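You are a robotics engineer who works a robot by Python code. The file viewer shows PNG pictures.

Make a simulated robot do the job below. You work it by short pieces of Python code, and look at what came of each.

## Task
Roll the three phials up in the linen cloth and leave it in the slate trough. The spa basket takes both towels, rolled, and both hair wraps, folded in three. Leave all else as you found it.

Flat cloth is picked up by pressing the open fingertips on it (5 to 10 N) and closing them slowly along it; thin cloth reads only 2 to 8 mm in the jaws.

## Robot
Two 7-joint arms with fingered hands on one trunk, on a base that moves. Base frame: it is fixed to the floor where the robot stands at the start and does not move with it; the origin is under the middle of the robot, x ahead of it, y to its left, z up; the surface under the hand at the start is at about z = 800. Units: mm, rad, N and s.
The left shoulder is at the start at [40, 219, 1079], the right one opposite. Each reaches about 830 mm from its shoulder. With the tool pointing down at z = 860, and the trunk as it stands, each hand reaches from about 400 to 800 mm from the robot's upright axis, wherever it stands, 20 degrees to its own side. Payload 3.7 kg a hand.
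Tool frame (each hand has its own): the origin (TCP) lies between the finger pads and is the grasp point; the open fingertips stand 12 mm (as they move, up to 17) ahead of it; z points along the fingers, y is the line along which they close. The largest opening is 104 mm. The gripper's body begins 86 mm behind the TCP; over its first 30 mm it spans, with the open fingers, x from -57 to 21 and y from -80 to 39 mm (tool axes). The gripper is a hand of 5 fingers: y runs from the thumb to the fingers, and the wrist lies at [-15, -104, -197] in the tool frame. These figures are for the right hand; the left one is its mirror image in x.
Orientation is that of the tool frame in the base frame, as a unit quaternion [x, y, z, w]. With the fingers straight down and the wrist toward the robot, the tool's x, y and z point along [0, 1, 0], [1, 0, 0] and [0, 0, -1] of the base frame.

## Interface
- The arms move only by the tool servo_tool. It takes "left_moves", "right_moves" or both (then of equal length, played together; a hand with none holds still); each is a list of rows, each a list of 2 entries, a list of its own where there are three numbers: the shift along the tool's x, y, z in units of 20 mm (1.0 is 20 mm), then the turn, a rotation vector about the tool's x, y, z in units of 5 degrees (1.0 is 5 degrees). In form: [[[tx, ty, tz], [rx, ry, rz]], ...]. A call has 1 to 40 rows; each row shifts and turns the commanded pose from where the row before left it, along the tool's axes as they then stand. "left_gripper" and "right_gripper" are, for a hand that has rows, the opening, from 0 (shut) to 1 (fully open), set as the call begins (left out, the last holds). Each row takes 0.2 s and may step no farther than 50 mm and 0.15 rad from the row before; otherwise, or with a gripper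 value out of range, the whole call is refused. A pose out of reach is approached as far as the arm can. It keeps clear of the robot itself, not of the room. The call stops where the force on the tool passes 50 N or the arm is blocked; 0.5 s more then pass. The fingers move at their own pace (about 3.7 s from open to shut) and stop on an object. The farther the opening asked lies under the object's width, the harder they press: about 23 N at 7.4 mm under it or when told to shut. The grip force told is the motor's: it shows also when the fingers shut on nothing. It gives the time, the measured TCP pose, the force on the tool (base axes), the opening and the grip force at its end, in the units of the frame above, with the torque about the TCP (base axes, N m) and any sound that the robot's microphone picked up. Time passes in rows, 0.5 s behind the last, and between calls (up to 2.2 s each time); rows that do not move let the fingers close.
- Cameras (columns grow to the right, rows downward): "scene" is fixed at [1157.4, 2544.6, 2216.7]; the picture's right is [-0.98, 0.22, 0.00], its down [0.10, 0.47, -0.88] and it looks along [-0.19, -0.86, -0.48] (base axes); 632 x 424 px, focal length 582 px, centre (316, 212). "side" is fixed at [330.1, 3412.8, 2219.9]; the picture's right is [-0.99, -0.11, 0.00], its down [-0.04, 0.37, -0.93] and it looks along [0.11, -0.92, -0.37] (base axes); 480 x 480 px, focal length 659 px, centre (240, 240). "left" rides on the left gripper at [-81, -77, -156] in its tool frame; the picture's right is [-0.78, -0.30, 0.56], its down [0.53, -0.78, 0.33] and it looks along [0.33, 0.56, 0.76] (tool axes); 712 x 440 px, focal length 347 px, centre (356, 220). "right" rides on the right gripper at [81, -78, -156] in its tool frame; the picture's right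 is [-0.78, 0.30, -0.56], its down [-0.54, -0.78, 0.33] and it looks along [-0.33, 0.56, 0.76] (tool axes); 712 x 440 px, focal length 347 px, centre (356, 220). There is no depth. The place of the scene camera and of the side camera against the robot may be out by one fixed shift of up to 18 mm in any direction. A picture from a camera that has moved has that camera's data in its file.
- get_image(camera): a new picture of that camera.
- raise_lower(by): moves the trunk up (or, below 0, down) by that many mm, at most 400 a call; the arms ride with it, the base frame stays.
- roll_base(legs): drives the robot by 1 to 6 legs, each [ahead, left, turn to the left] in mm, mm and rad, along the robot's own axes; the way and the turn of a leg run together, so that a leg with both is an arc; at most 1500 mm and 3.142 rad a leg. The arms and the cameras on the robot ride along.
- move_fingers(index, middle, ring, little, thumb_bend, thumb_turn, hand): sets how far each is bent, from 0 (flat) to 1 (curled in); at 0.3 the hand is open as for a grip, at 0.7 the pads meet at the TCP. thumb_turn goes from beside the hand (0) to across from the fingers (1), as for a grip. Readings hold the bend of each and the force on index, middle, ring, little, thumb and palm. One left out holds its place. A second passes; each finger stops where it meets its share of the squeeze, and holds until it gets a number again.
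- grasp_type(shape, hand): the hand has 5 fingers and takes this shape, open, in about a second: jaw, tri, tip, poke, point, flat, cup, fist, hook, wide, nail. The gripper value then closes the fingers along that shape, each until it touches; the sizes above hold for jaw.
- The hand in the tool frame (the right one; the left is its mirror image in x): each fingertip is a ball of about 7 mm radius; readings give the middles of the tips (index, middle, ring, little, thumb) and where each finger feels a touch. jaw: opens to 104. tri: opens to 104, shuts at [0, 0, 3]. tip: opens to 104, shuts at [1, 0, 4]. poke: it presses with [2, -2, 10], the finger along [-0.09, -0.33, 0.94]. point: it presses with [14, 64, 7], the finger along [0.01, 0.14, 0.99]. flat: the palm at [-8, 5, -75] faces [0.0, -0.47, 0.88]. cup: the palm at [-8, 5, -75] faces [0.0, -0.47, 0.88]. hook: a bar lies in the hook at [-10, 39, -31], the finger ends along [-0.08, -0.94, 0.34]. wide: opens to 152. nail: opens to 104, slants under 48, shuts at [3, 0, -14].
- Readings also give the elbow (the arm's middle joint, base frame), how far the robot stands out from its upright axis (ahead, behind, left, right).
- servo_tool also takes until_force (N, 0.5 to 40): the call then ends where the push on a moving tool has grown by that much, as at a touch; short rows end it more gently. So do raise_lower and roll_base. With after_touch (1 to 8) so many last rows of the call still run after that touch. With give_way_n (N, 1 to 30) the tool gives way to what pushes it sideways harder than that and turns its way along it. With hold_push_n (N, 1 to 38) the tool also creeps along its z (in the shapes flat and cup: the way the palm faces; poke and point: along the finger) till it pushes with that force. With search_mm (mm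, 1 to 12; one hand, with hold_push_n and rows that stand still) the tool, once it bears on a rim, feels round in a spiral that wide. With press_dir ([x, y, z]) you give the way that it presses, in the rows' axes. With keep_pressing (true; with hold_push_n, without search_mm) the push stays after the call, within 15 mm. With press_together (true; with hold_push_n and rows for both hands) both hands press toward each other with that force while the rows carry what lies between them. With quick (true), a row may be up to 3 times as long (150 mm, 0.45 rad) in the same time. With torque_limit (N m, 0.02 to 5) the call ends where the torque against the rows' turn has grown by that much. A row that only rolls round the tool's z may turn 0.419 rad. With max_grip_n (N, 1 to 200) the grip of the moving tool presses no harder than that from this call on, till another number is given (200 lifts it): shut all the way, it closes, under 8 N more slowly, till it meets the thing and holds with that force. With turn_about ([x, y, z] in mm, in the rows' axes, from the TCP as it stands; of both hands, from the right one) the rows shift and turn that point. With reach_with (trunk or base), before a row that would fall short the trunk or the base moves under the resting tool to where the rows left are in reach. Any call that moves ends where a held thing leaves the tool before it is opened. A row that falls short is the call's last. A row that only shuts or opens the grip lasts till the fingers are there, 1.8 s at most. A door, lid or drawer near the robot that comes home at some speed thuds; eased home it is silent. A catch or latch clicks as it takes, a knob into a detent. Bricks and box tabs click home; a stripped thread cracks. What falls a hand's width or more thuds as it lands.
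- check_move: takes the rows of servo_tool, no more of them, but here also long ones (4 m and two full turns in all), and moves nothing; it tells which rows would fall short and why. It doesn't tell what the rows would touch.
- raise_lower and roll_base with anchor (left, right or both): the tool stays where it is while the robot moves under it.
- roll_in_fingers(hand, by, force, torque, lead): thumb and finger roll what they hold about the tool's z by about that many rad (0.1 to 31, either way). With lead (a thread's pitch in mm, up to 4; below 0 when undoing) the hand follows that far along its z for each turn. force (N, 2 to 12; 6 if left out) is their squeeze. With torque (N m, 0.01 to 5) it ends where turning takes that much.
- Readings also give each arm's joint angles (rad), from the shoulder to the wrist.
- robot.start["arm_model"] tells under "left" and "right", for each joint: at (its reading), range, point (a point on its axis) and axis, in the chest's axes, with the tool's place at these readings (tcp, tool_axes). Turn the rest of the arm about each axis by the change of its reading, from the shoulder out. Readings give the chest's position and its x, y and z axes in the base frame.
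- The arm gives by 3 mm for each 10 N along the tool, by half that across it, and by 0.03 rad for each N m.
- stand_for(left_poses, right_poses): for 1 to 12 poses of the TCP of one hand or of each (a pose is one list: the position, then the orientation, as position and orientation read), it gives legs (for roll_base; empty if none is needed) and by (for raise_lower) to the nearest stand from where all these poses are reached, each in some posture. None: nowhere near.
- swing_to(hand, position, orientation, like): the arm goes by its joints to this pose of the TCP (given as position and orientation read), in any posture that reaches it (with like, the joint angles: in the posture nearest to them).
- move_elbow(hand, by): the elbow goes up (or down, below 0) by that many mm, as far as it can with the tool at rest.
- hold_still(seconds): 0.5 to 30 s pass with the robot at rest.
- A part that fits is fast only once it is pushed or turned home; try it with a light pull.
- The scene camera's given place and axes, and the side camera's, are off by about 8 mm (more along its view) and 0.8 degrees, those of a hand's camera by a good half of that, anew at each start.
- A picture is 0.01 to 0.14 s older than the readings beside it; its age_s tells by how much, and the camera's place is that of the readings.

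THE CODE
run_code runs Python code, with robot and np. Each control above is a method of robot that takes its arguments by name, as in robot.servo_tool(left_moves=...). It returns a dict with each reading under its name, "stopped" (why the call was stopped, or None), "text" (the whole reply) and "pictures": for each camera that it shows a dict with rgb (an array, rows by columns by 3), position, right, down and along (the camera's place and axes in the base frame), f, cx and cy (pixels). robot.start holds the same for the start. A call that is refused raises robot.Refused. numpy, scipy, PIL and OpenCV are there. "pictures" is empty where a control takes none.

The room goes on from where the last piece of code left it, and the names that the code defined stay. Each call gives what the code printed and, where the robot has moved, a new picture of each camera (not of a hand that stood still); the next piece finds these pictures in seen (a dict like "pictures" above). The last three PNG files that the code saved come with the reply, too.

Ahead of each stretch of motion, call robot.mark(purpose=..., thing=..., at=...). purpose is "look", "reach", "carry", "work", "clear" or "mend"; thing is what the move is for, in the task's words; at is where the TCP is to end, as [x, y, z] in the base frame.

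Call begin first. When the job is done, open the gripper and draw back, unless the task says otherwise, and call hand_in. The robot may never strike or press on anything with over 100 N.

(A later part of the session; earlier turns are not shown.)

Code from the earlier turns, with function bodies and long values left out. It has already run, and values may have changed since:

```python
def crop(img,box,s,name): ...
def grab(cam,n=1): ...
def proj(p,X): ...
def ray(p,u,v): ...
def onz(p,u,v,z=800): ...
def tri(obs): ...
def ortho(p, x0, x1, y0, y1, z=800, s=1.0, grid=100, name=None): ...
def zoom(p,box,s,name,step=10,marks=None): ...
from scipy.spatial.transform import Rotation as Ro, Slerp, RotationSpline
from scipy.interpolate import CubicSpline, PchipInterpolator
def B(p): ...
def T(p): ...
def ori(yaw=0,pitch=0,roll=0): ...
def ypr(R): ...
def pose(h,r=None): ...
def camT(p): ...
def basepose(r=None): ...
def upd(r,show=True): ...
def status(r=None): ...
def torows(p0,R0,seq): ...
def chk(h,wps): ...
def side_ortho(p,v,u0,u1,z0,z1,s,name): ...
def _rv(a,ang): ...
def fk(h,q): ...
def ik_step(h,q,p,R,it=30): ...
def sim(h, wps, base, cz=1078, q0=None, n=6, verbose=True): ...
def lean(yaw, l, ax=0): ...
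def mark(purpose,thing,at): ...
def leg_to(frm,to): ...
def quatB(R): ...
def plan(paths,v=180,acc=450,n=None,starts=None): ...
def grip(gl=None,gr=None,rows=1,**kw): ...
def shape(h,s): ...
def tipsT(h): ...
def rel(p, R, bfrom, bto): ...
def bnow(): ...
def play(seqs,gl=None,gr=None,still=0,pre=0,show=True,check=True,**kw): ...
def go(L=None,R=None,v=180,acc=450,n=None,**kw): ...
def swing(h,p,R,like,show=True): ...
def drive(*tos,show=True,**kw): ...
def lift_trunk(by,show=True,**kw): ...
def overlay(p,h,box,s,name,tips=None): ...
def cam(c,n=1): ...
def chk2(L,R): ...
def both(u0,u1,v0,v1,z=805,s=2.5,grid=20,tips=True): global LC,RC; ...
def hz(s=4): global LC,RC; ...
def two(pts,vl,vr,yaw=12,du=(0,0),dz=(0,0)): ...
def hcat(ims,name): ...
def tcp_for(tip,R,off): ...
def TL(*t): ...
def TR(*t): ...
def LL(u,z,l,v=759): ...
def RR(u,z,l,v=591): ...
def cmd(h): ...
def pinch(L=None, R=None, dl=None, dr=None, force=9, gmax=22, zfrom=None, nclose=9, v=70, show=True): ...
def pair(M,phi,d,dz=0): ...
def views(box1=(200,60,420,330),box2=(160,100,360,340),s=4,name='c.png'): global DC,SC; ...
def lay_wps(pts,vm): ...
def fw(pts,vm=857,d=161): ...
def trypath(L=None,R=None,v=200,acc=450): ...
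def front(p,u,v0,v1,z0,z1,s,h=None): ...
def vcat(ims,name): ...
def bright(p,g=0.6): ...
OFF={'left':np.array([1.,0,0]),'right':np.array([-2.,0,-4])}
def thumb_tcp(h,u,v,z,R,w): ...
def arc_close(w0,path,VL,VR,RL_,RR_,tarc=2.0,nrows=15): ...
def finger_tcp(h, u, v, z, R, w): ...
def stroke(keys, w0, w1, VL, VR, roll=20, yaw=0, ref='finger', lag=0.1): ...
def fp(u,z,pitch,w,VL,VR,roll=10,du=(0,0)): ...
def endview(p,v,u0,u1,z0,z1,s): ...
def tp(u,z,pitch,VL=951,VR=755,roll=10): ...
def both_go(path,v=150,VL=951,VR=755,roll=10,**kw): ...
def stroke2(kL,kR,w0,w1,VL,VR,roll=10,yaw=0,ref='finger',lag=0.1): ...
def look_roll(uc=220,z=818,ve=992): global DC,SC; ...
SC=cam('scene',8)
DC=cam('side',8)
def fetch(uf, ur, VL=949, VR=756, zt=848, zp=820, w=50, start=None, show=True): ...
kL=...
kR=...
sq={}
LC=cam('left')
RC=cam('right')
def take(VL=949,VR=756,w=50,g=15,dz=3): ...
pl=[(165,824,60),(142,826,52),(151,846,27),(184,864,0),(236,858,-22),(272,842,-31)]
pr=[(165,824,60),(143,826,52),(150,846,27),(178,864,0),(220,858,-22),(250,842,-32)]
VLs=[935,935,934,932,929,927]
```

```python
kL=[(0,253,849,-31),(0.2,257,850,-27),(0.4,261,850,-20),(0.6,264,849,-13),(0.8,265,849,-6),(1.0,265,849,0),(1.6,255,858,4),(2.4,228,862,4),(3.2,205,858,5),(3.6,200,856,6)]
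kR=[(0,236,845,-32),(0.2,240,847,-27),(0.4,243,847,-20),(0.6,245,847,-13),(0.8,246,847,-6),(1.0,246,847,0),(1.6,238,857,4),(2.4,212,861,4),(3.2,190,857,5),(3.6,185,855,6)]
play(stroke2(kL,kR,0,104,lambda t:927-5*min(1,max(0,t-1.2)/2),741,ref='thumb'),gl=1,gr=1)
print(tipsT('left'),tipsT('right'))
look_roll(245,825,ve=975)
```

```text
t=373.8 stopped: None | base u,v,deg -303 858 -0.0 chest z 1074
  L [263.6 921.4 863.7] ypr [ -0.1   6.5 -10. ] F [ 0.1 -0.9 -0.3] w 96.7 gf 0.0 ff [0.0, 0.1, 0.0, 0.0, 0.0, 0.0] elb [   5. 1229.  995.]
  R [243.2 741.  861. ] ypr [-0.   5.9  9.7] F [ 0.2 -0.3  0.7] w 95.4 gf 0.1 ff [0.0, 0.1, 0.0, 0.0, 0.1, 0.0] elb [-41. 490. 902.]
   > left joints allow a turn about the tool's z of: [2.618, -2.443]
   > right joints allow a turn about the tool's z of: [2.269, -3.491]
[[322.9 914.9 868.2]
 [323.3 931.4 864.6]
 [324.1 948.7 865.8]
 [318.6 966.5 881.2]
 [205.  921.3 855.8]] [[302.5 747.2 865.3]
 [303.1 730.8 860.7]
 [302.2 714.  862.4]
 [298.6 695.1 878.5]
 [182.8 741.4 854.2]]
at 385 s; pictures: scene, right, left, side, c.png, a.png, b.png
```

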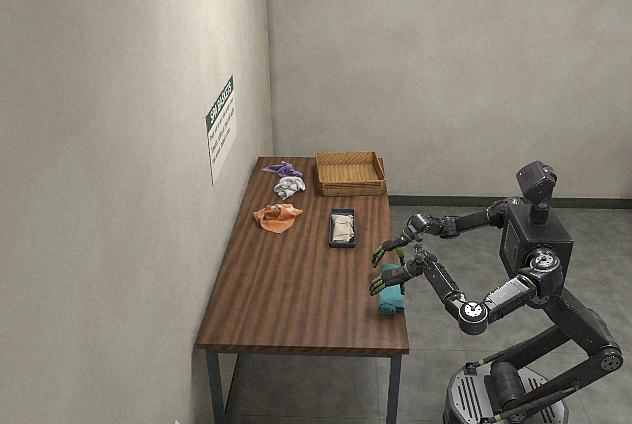

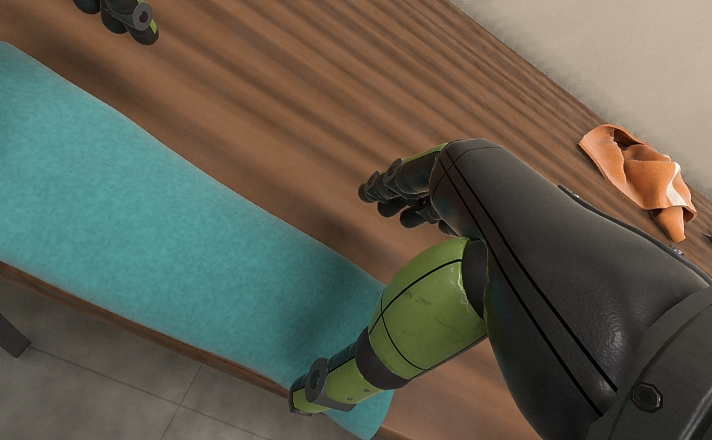

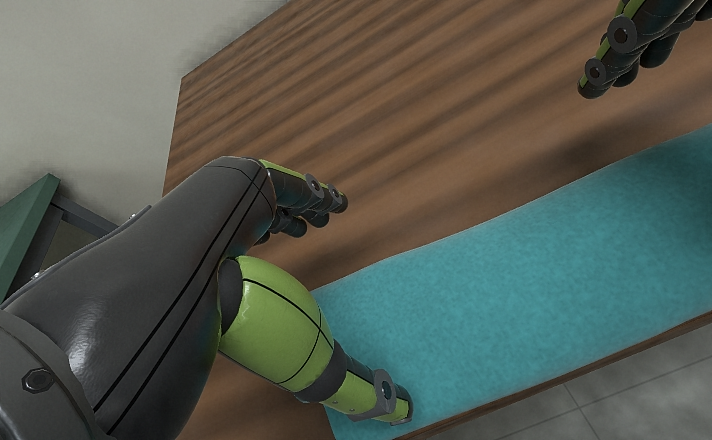

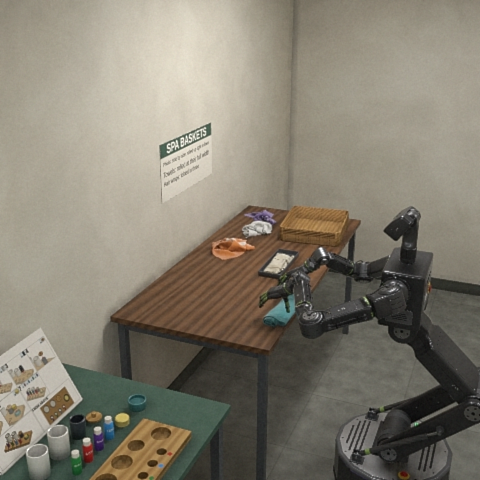

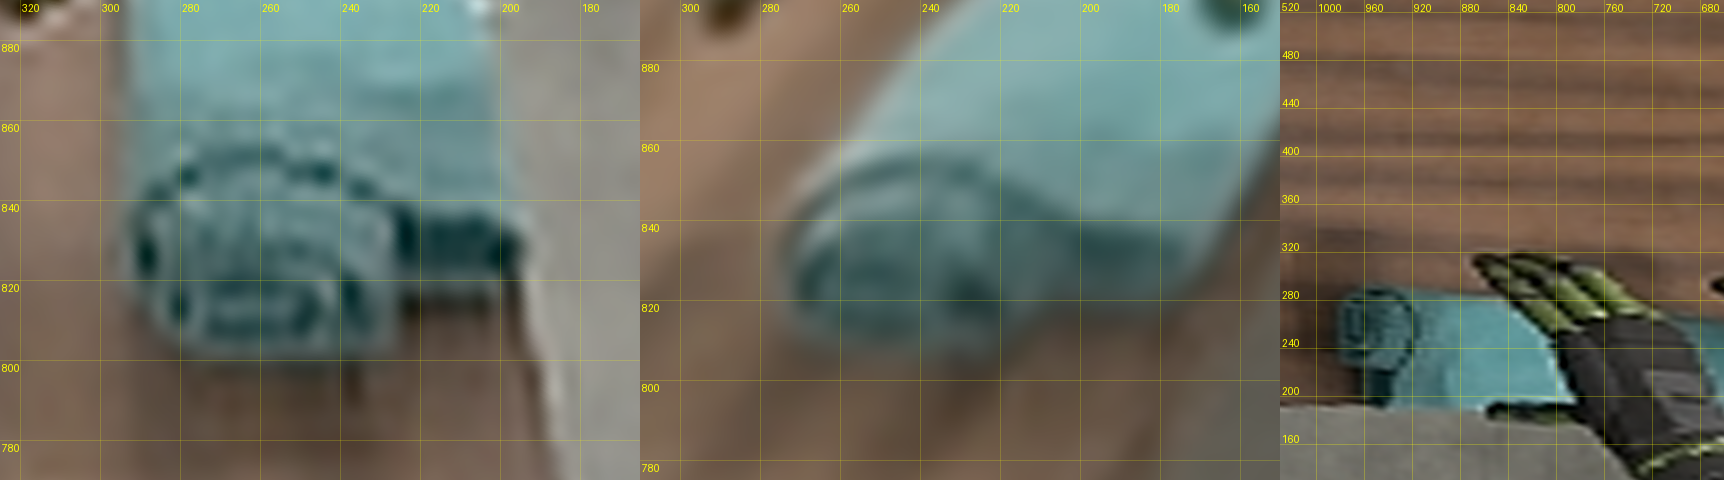

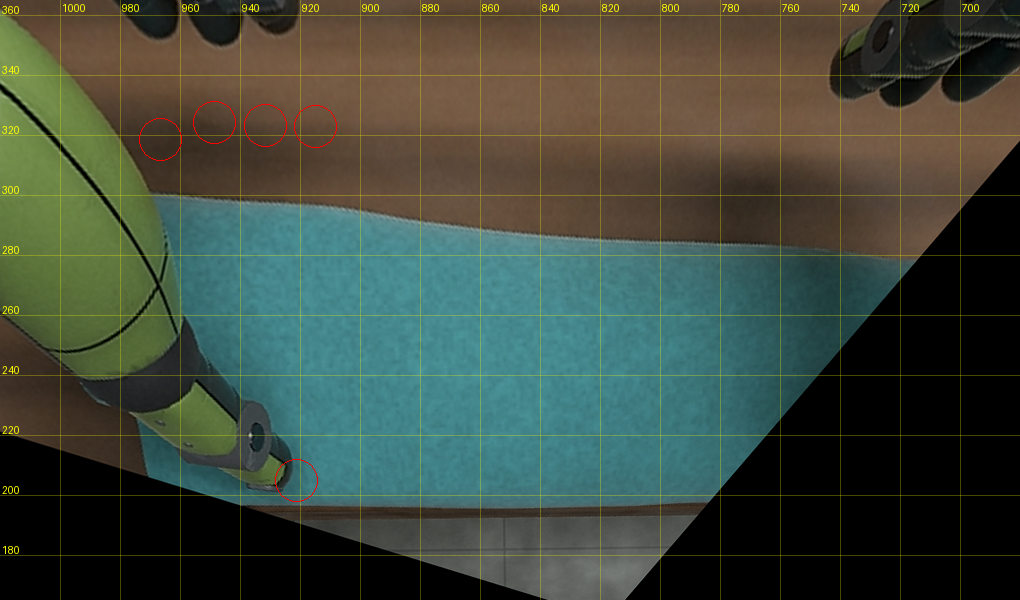

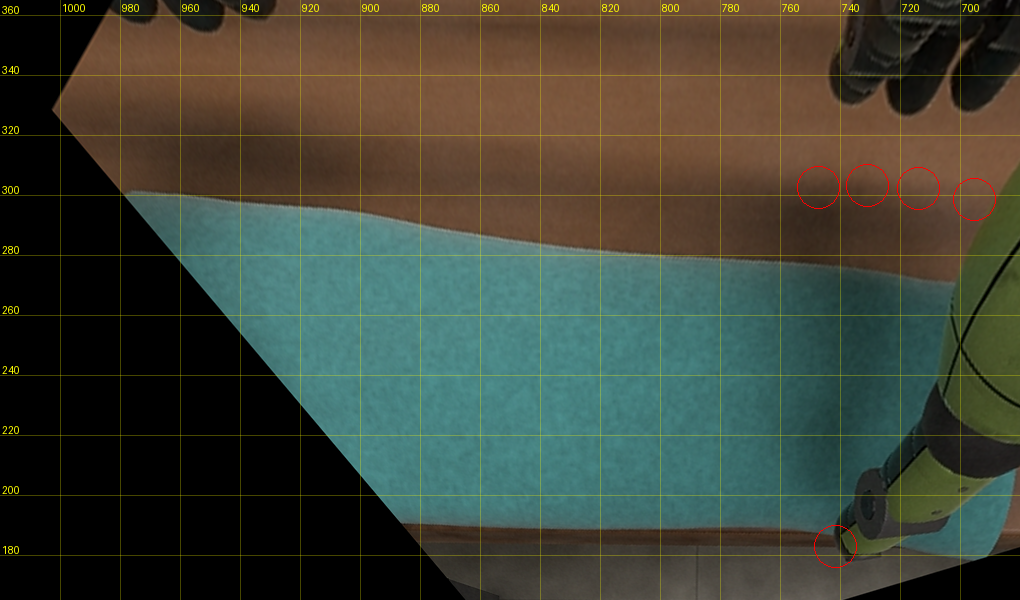

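```python
mark('reach','teal towel',(245,831,828))
a=stroke([(0,200,856,6),(0.4,207,846,13),(0.8,212,826,18),(1.2,213,814,20)],104,80,921,741,ref='thumb')
b=stroke([(0,184,857,6),(0.4,181,846,13),(0.8,181,824,18),(1.2,182,811,20)],104,88,921,741,ref='thumb')
play({'left':a['left'],'right':b['right']},gl=80/104,gr=88/104)
pl_,Rl=cmd('left');pr_,Rr=cmd('right')
play({'left':[(pl_+[0,0,-0.5*k],Rl) for k in range(1,7)],'right':[(pr_+[0.7*k,0,-0.2*k],Rr) for k in range(1,7)]},gl=0,gr=0,still=10,max_grip_n=4)
print(tipsT('left'),tipsT('right'))
look_roll(245,825,ve=975)
```

```text
t=388.7 stopped: None | base u,v,deg -303 858 -0.0 chest z 1074
  L [261.9 921.3 834. ] ypr [-0.2 20.4 -9.9] F [-0.1 -0.9  2.8] w 79.9 gf 0.0 ff [0.0, 0.1, 0.1, 0.0, 0.0, 0.0] elb [ -15. 1242.  962.]
  R [228.3 740.5 828.5] ypr [ 0.3 19.8  9.7] F [ 0.2 -0.   0.3] w 87.8 gf 0.1 ff [0.0, 0.0, 0.0, 0.0, 0.0, 0.1] elb [-93. 469. 867.]
   > left joints allow a turn about the tool's z of: [0.873, -1.92]
   > right joints allow a turn about the tool's z of: [1.047, -4.014]
t=395.3 stopped: None | base u,v,deg -303 858 -0.0 chest z 1074
  L [262.1 921.3 832.8] ypr [-0.3 20.7 -9.9] F [ 0.1 -2.4  4.9] w 5.6 gf 4.0 ff [0.0, 0.0, 0.0, 0.0, 0.0, 0.0] elb [ -16. 1242.  960.]
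  R [231.5 740.7 829. ] ypr [ 0.4 19.7  9.7] F [-0.9  1.1  4.7] w 1.7 gf 3.7 ff [0.0, 0.0, 0.0, 0.0, 0.1, 0.1] elb [-91. 469. 868.]
   > left joints allow a turn about the tool's z of: [0.873, -1.92]
   > right joints allow a turn about the tool's z of: [1.396, -4.014]
[[269.7 913.6 832.2]
 [269.1 931.6 828.1]
 [266.4 948.9 827.7]
 [262.2 966.  838.2]
 [240.2 920.1 820.3]] [[240.  747.8 828. ]
 [240.6 730.9 823.4]
 [236.3 712.8 824.3]
 [230.8 697.4 834.1]
 [212.  743.7 818.3]]
at 395 s; pictures: scene, right, left, side, c.png, a.png, b.png
```

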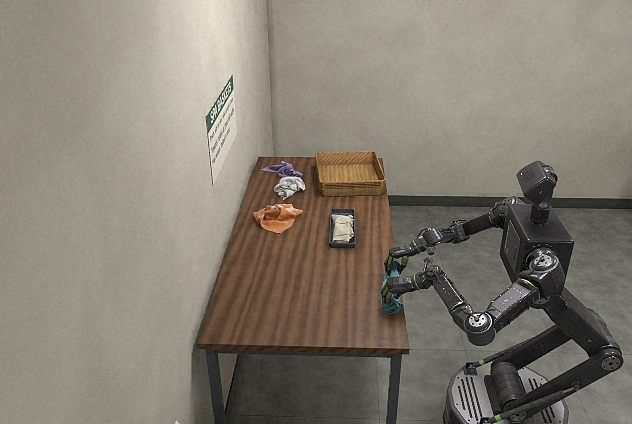

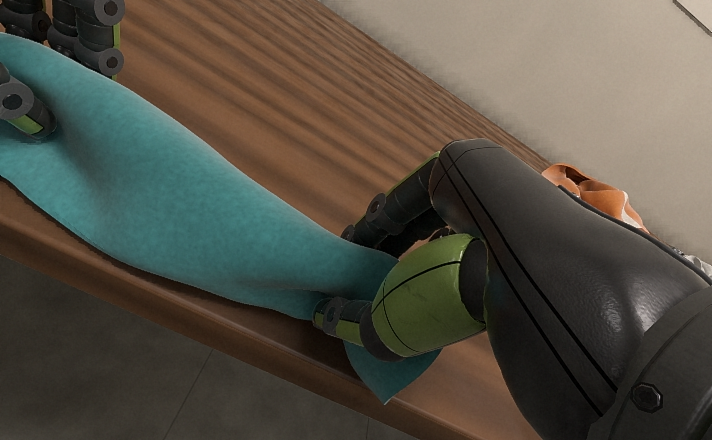

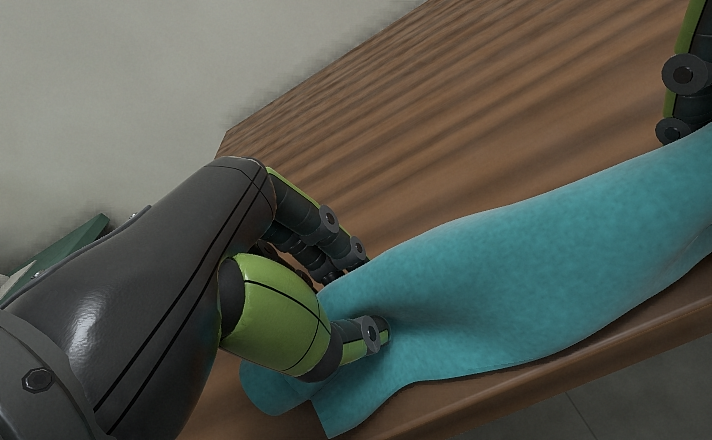

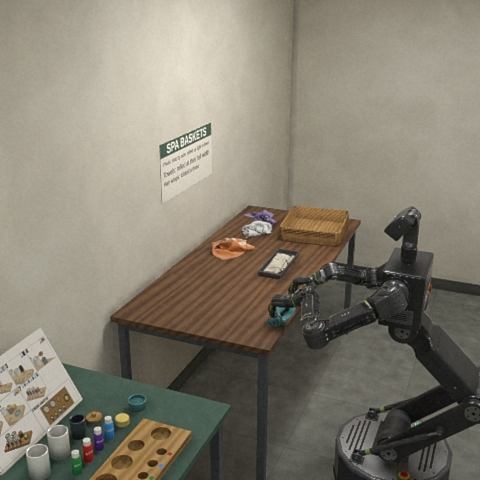

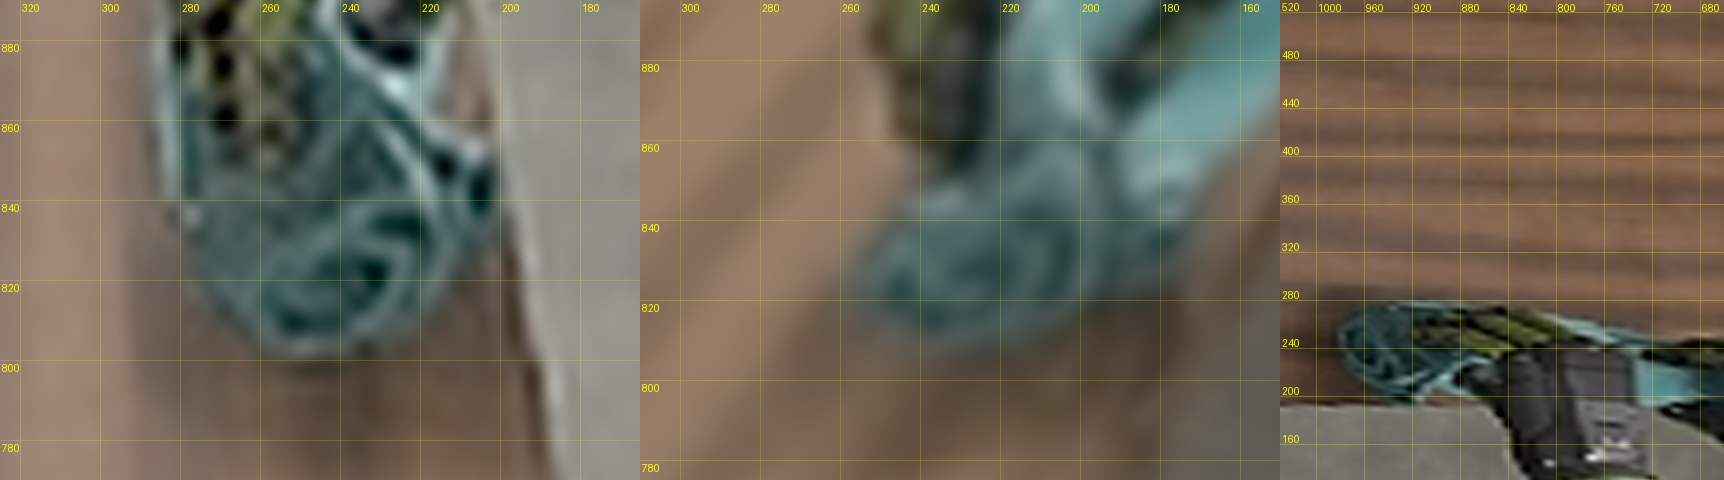

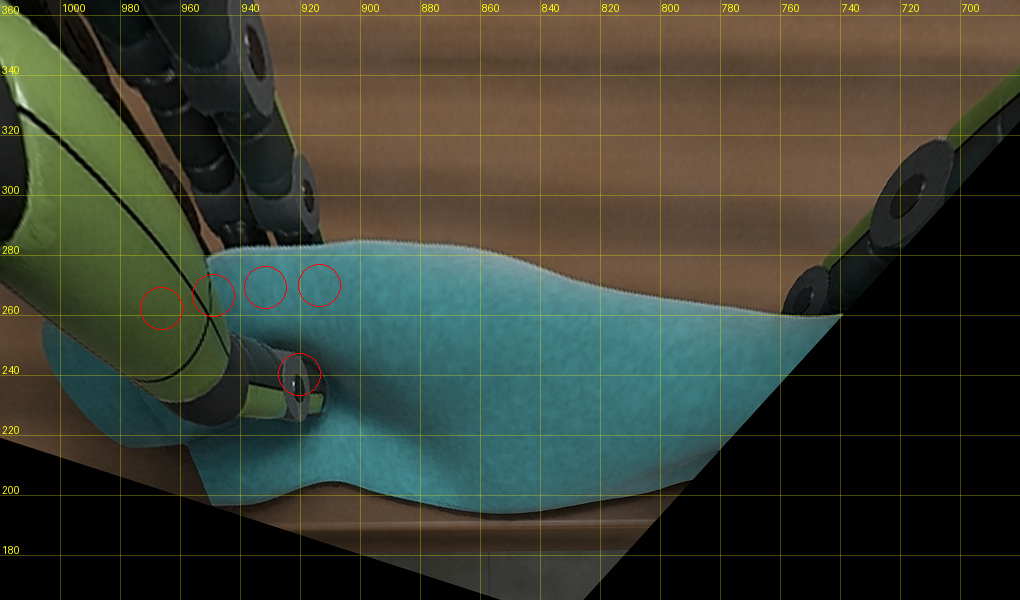

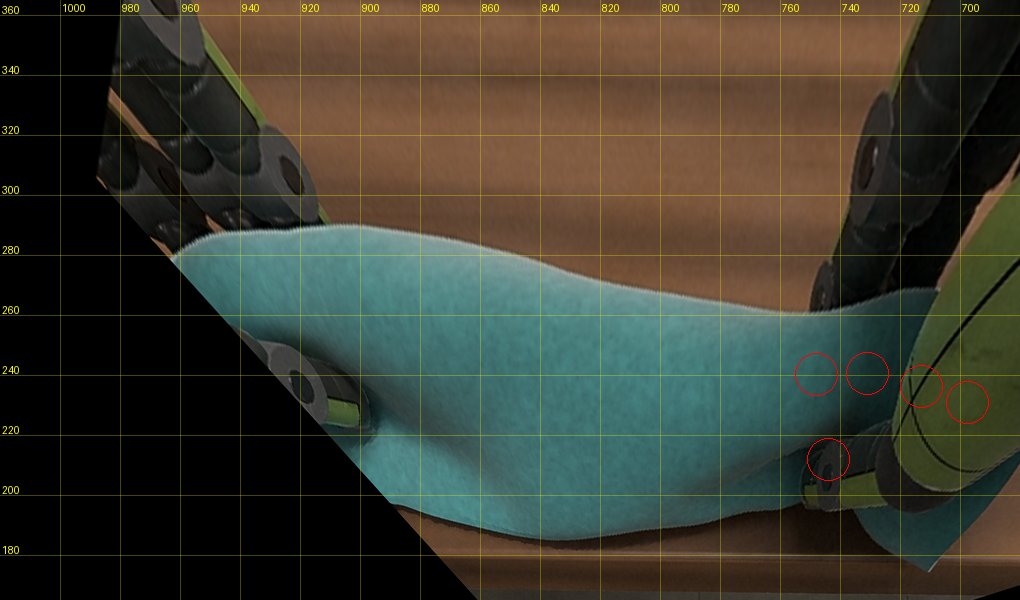

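```python
hcat([ortho(SC,200,640,-470,10,890,1.7,grid=40),ortho(SC,200,640,-470,10,808,1.7,grid=40)],'a.png')
hcat([zoom(SC,(305,145,395,205),9,None,step=10),zoom(DC,(270,200,360,252),9,None,step=10)],'b.png')
```

```text
at 395 s; pictures: a.png, b.png
```

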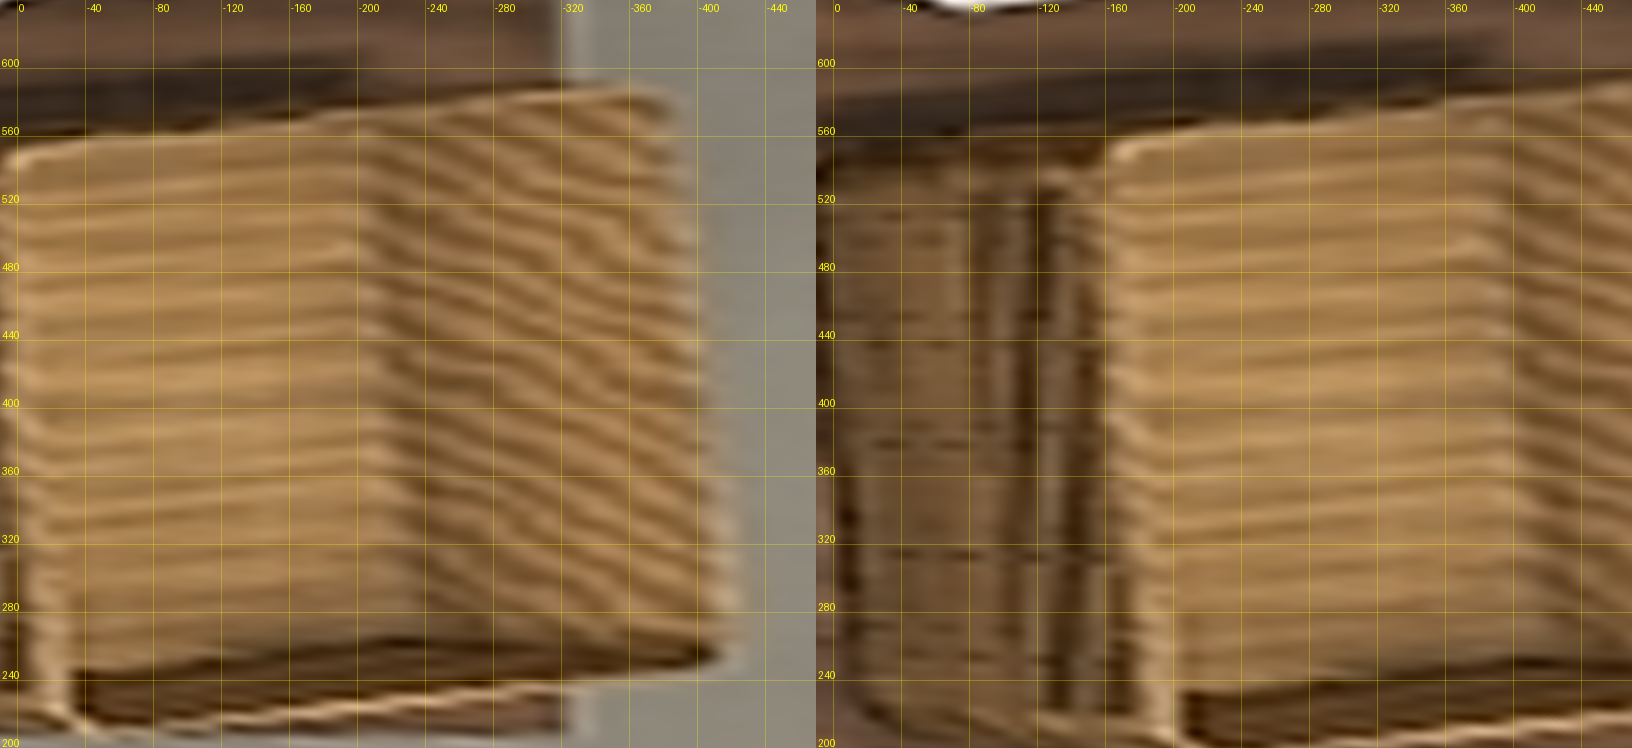

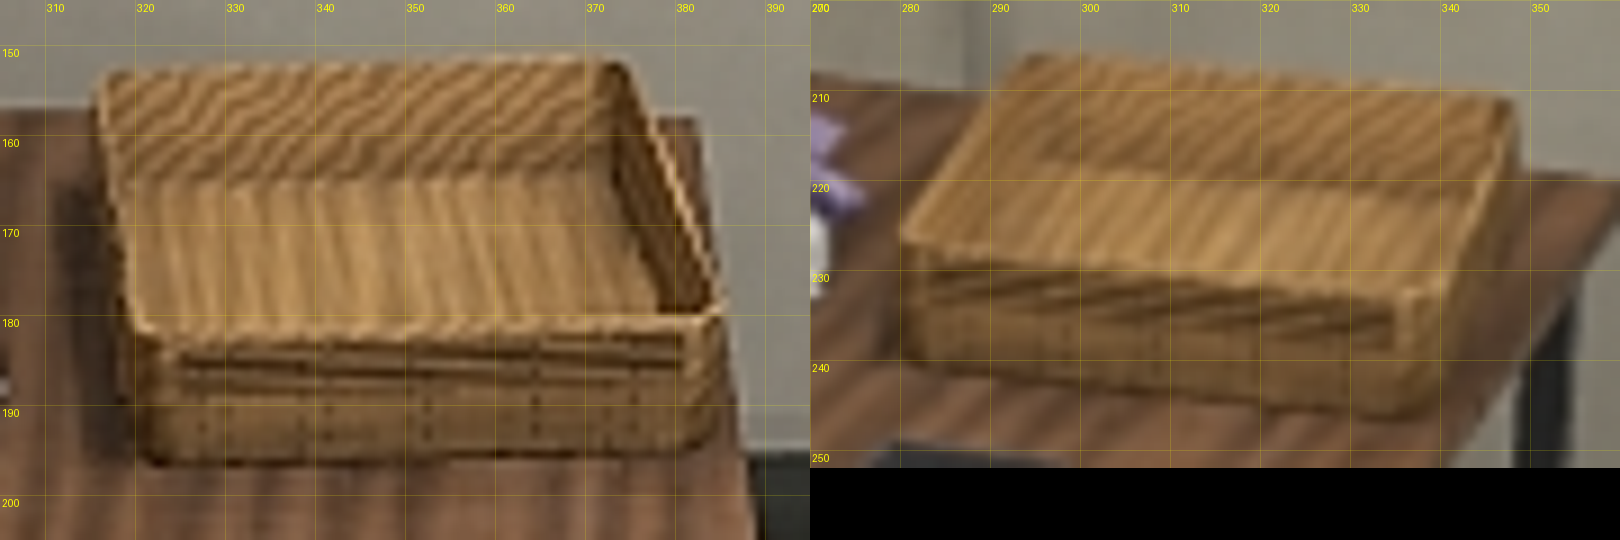

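```python
BK=np.array([399,-207,0.]); BY=5.5
def bk(u,v,z): return BK+Ro.from_euler('z',BY,degrees=True).apply([u,v,z])
def bpair(u,z,pitch,d=91,v=0,roll=10,du=0):
    return ((bk(u+du,v+d+4,z)+OFF['left'],ori(BY,pitch,-roll)),(bk(u-du,v-d+4,z)+OFF['right'],ori(BY,pitch,roll)))
mark('carry','teal towel',tuple(bk(-112,0,845)))
go(L=[tp(256,875,15,VL=925)[0],tp(250,950,6,VL=940)[0],tp(248,1005,0,VL=948)[0]],R=[tp(236,875,15,VR=745)[1],tp(245,950,6,VR=759)[1],tp(248,1005,0,VR=767)[1]],v=200,max_grip_n=5)
bt=bk(-45-551,0,0); print(bt)
drive((bt[0],bt[1],BY))
SC=cam('scene',4);DC=cam('side',4)
hcat([zoom(SC,(305,100,425,205),7,None,step=0),zoom(DC,(270,165,380,261),7.6,None,step=0)],'c.png')
```

```text
t=397.2 stopped: None | base u,v,deg -303 858 -0.0 chest z 1074
  L [ 250.7  947.3 1003.9] ypr [ -0.1   0.5 -10.1] F [ 0.3 -2.2 -0.8] w 0.7 gf 4.9 ff [0.0, 0.0, 0.1, 0.0, 0.0, 0.0] elb [  16. 1231. 1072.]
  R [ 248.5  768.5 1002.4] ypr [ 0.  -0.2  9.8] F [-0.   0.8  0.2] w 0.7 gf 5.1 ff [0.0, 0.0, 0.0, 0.0, 0.0, 0.0] elb [ 28. 538. 996.]
   > left joints allow a turn about the tool's z of: [2.269, -1.92]
   > right joints allow a turn about the tool's z of: [1.92, -2.269]
[-194.3 -264.1    0. ]
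t=403.8 stopped: None | base u,v,deg -190 -282 5.8 chest z 1074
  L [ 351.6 -132.2 1003.4] ypr [  6.    0.5 -10.2] F [ 0.3 -2.5 -0.7] w 0.7 gf 5.1 ff [0.0, 0.0, 0.1, 0.0, 0.0, 0.0] elb [  87.  124. 1071.]
  R [ 367.9 -311.  1001.5] ypr [ 6.2 -0.1  9.8] F [-0.3  1.2  0.5] w 0.7 gf 4.8 ff [0.0, 0.1, 0.0, 0.1, 0.0, 0.0] elb [ 173. -564.  996.]
at 404 s; pictures: scene, right, left, side, c.png
```

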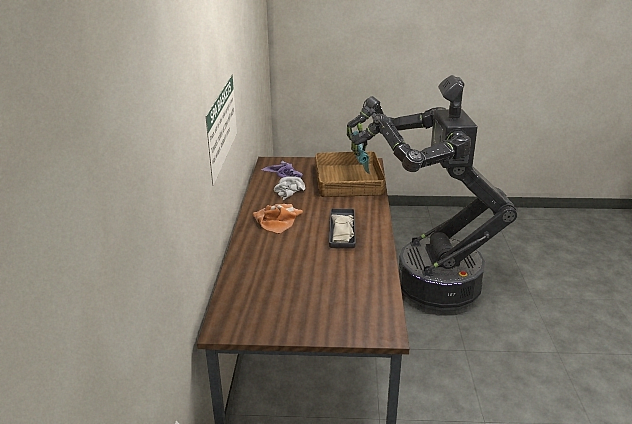

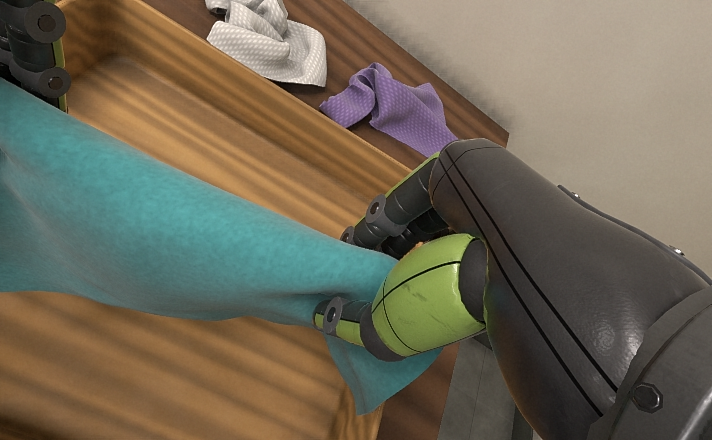

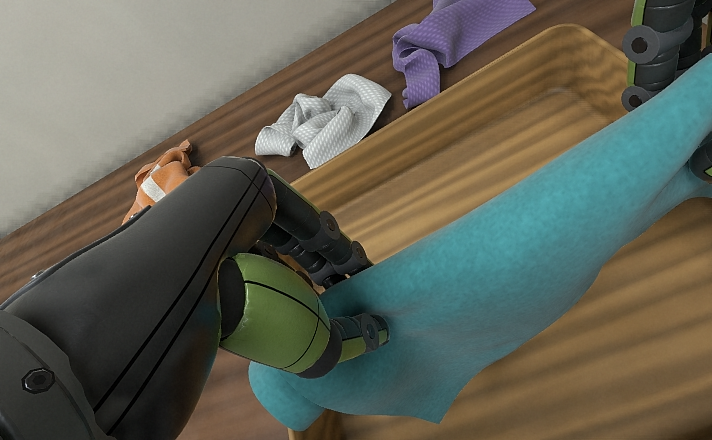

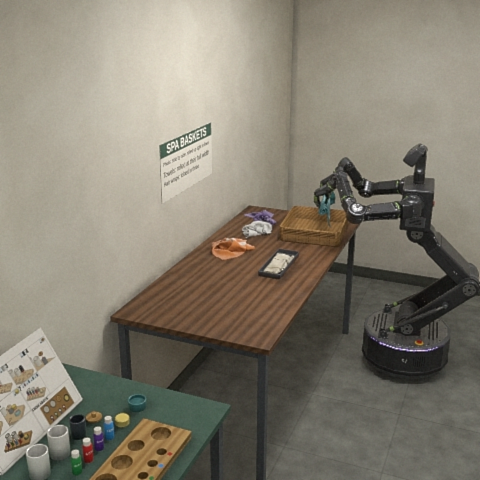

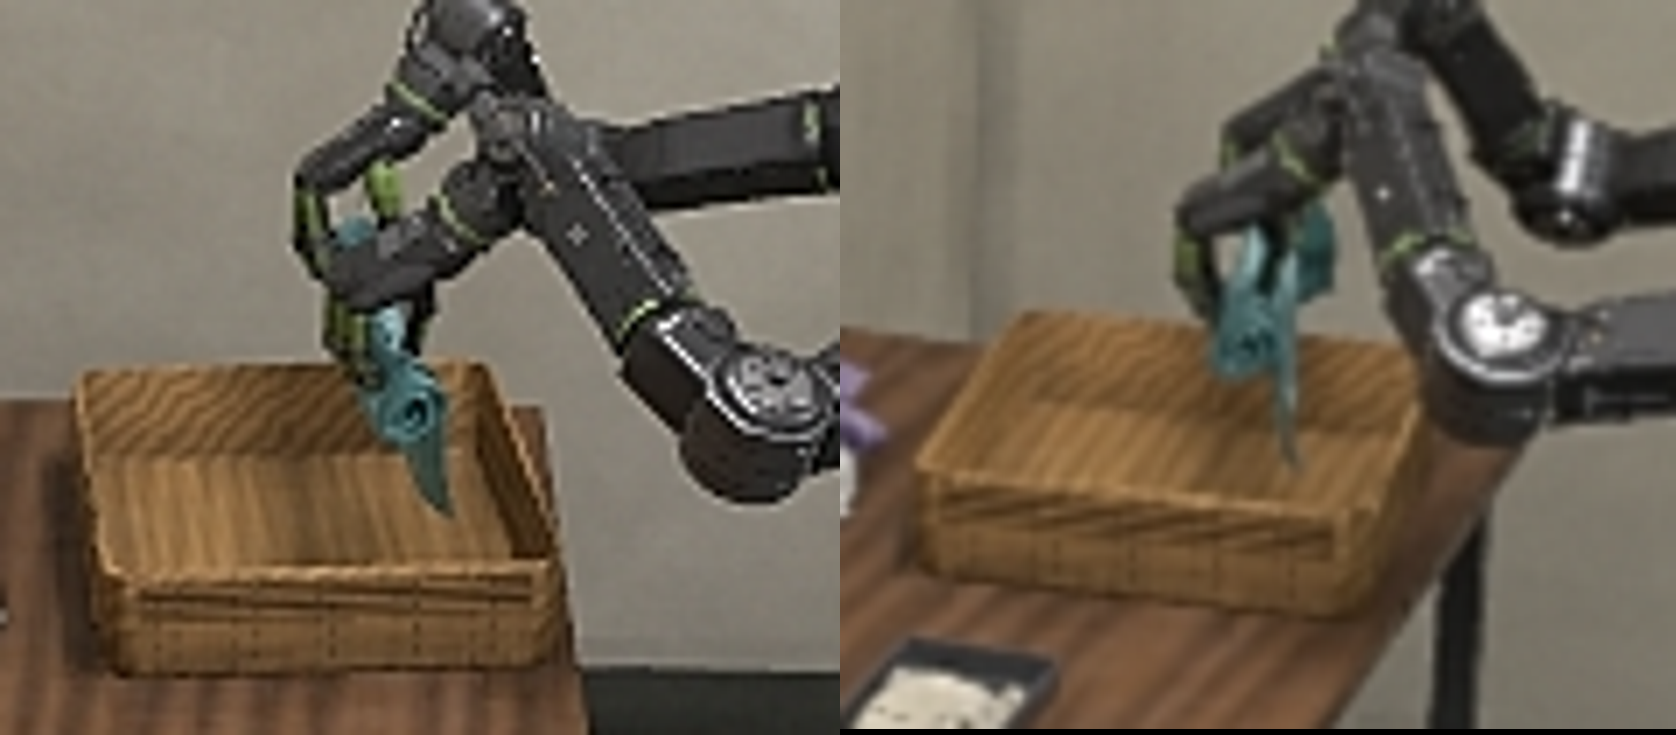

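```python
both(200,640,-460,40,890,1.8,grid=40,tips=False)
WL,WR=LC,RC
hcat([ortho(LC,600,950,-520,250,808,1.1,grid=50),ortho(RC,600,950,-520,250,808,1.1,grid=50)],'c.png')
```

```text
at 404 s; pictures: a.png, b.png, c.png
```

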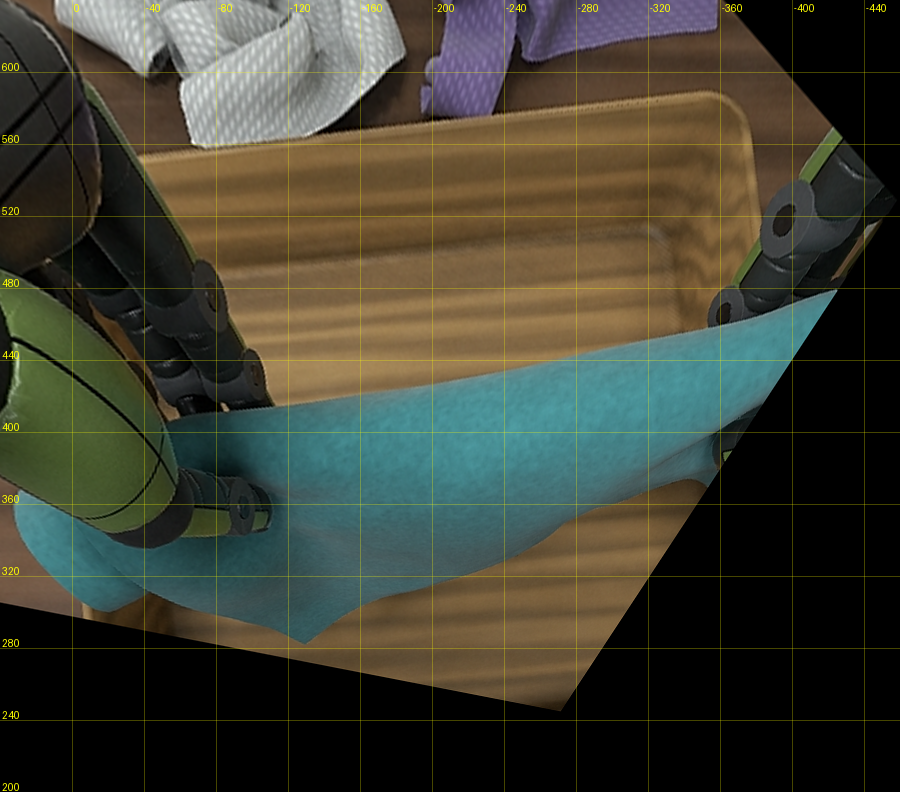

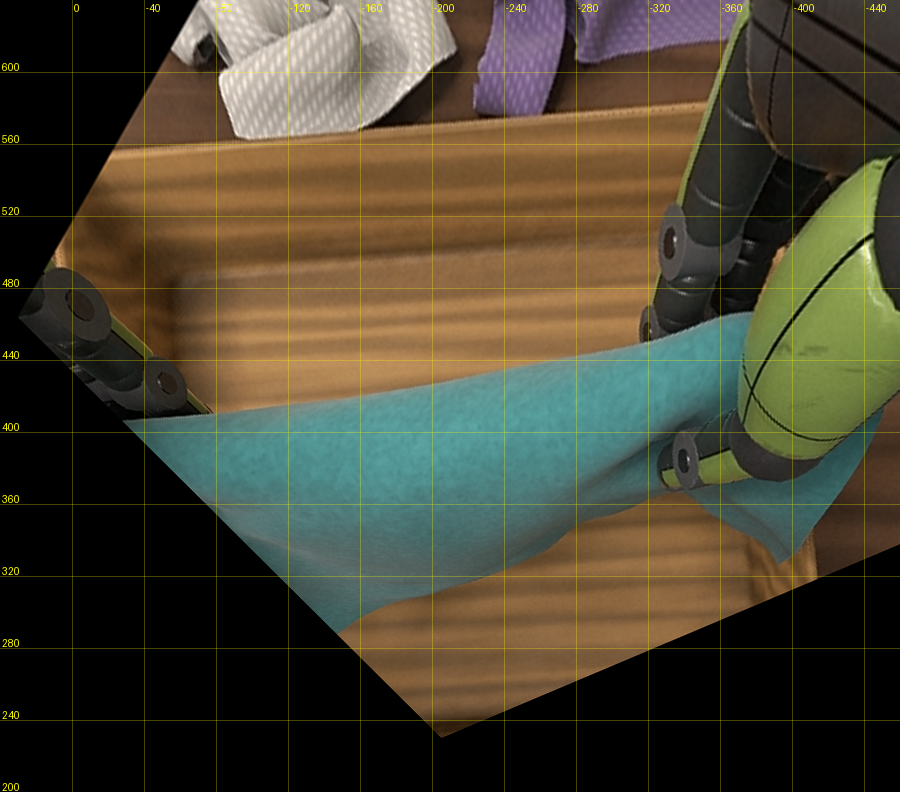

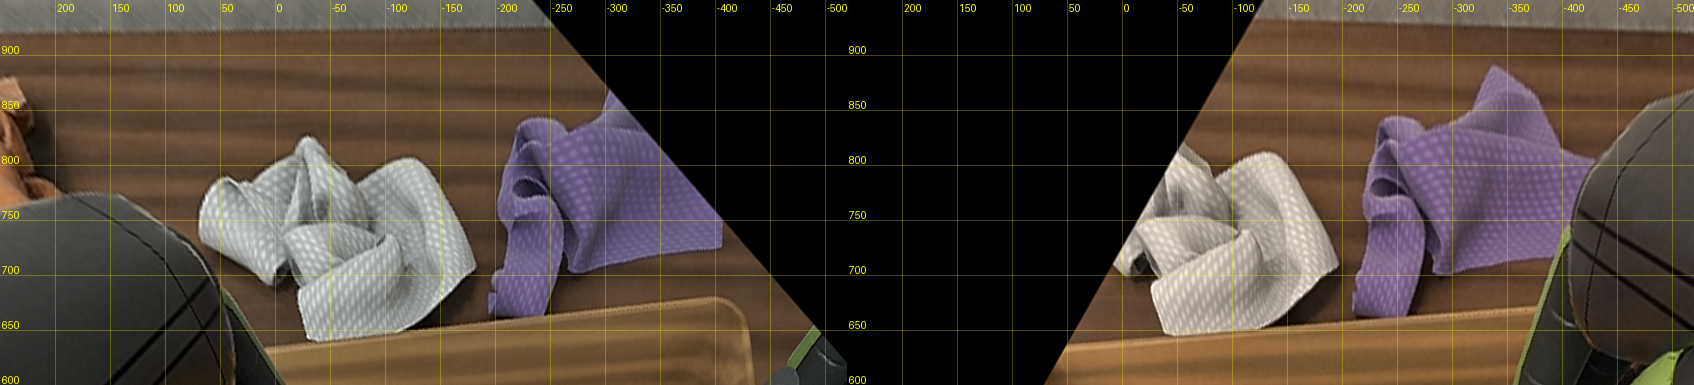

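```python
W=[bpair(-40,950,0,d=89.5,v=2),bpair(-46,915,-2,d=89.5,v=4),bpair(-75,882,-8,d=89.5,v=4),bpair(-100,855,-15,d=89.5,v=4),bpair(-109,844,-18,d=89.5,v=4)]
go(L=[x[0] for x in W],R=[x[1] for x in W],v=130)
print(tipsT('left'),tipsT('right'))
SC=cam('scene',4);DC=cam('side',4)
hcat([zoom(SC,(305,115,405,205),8,None,step=0),zoom(DC,(270,175,365,261),8.4,None,step=0)],'c.png')
```

```text
t=406.6 stopped: None | base u,v,deg -190 -282 5.8 chest z 1074
  L [ 287.9 -122.1  844.5] ypr [  5.5 -17.3 -10.4] F [ 1.5 -2.   2.4] w 0.3 gf 5.2 ff [0.1, 0.0, 0.1, 0.0, 0.0, 0.0] elb [  58.  146. 1001.]
  R [ 296.7 -299.4  841.2] ypr [  5.8 -17.9   9.8] F [0.1 0.7 1.2] w 0.0 gf 4.6 ff [0.0, 0.0, 0.1, 0.0, 0.0, 0.0] elb [ 135. -577.  915.]
   > left joints allow a turn about the tool's z of: [2.443, -2.269]
   > right joints allow a turn about the tool's z of: [2.094, -2.443]
[[ 291.8 -129.8  839.4]
 [ 287.5 -112.3  837.6]
 [ 284.1  -95.   839. ]
 [ 286.7  -77.3  848.5]
 [ 261.5 -126.1  846.8]] [[ 300.6 -291.5  836. ]
 [ 300.6 -310.   833.3]
 [ 298.6 -326.4  836.2]
 [ 303.3 -342.3  845.8]
 [ 273.1 -299.2  843.5]]
at 407 s; pictures: scene, right, left, side, c.png
```

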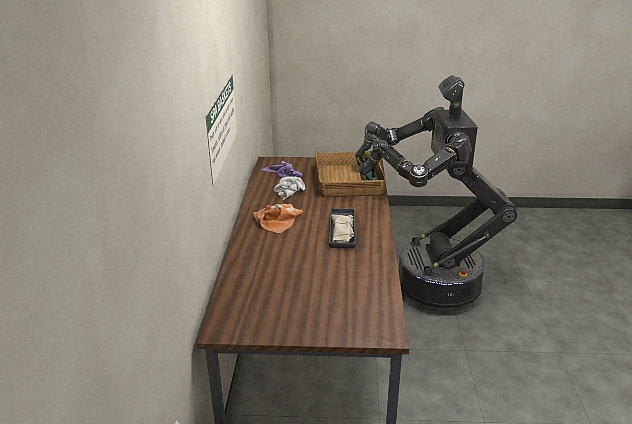

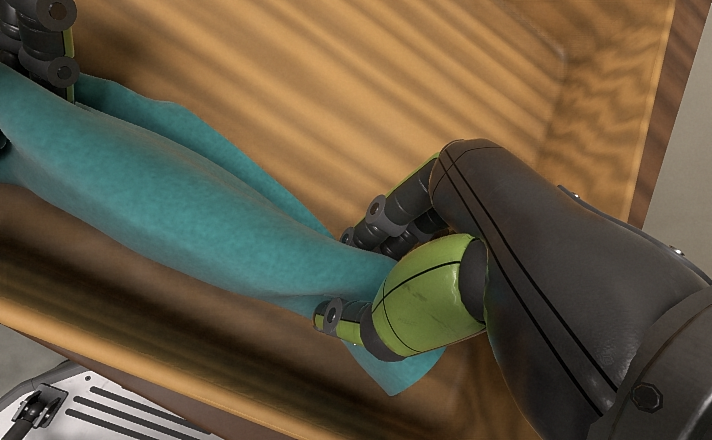

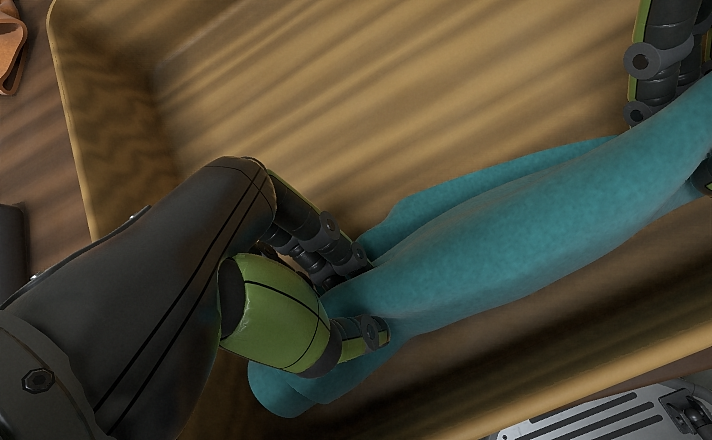

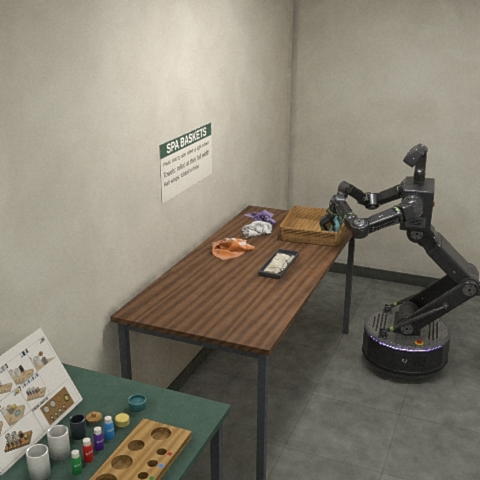

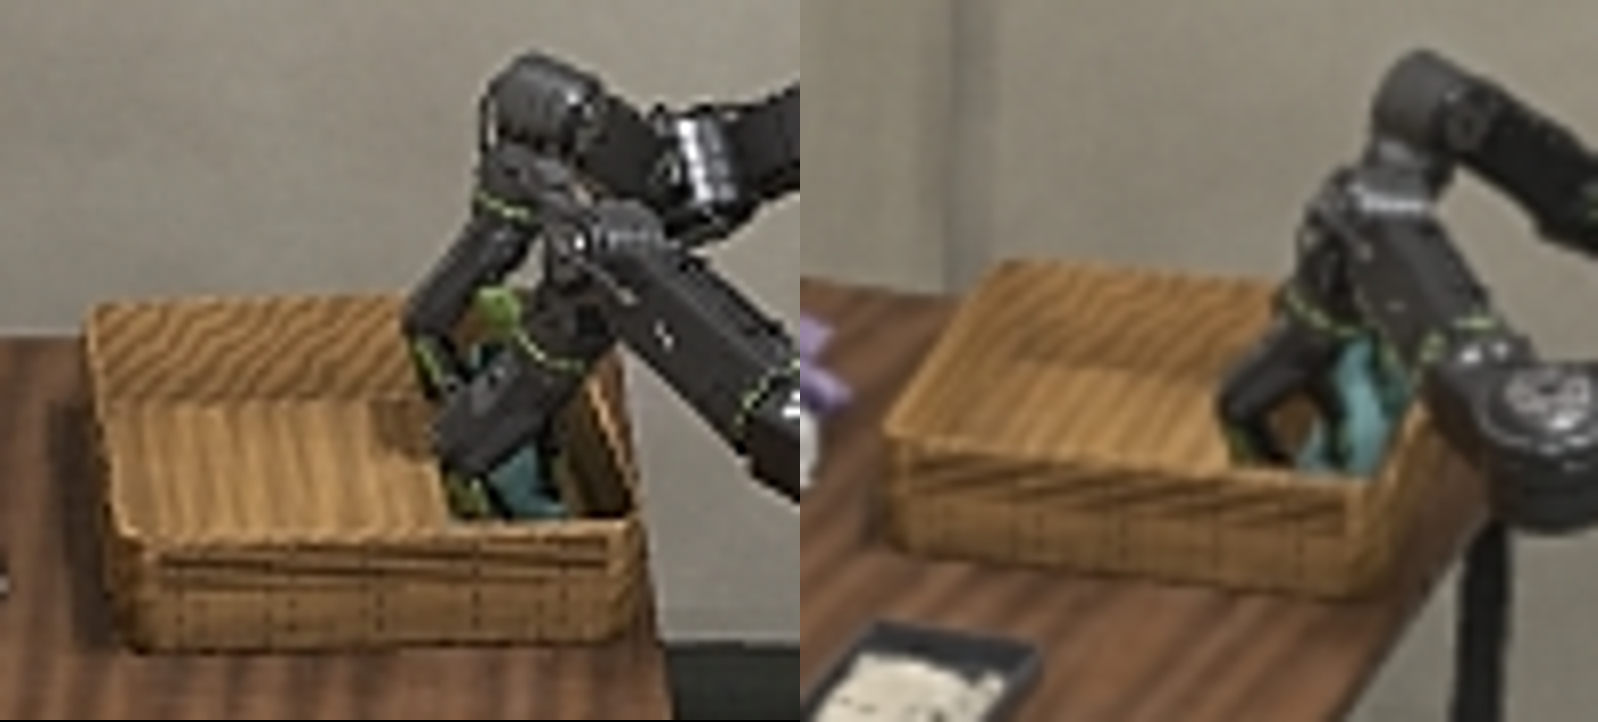

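```python
mark('clear','teal towel',tuple(bk(-85,0,990)))
def bseq(keys,d=89.5,v=4,roll=10):
    K=np.array(keys,float); f=PchipInterpolator(K[:,0],K[:,1:]); N=int(round(K[-1,0]/0.2)); W=[bpair(*f(min(0.2*k,K[-1,0])),d=d,v=v,roll=roll) for k in range(1,N+1)]
    return {'left':[x[0] for x in W],'right':[x[1] for x in W]}
play(bseq([(0,-109,844,-18),(0.6,-102,845,-14),(1.2,-92,847,-9),(1.8,-84,853,-5),(2.4,-82,900,-2),(3.0,-82,975,0),(3.2,-82,990,0)]),gl=64/104,gr=64/104)
both(200,520,-430,10,830,2.2,grid=40,tips=False)
SC=cam('scene',4);DC=cam('side',4)
hcat([zoom(SC,(305,115,405,205),8,None,step=0),zoom(DC,(270,175,365,261),8.4,None,step=0)],'c.png')
```

```text
t=410.3 stopped: None | base u,v,deg -190 -282 5.8 chest z 1074
  L [ 311.7 -118.4  989.3] ypr [  5.8   0.3 -10.3] F [ 0.5 -0.9 -0.7] w 65.3 gf 0.0 ff [0.0, 0.1, 0.1, 0.0, 0.1, 0.0] elb [  65.  151. 1060.]
  R [ 324.4 -295.5  986.7] ypr [ 5.7 -0.1  9.7] F [-0.1 -0.   0.6] w 64.7 gf 0.0 ff [0.0, 0.0, 0.1, 0.0, 0.0, 0.1] elb [ 170. -587. 1010.]
   > left joints allow a turn about the tool's z of: [2.618, -2.618]
   > right joints allow a turn about the tool's z of: [2.443, -2.793]
at 410 s; pictures: scene, right, left, side, a.png, b.png, c.png
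```

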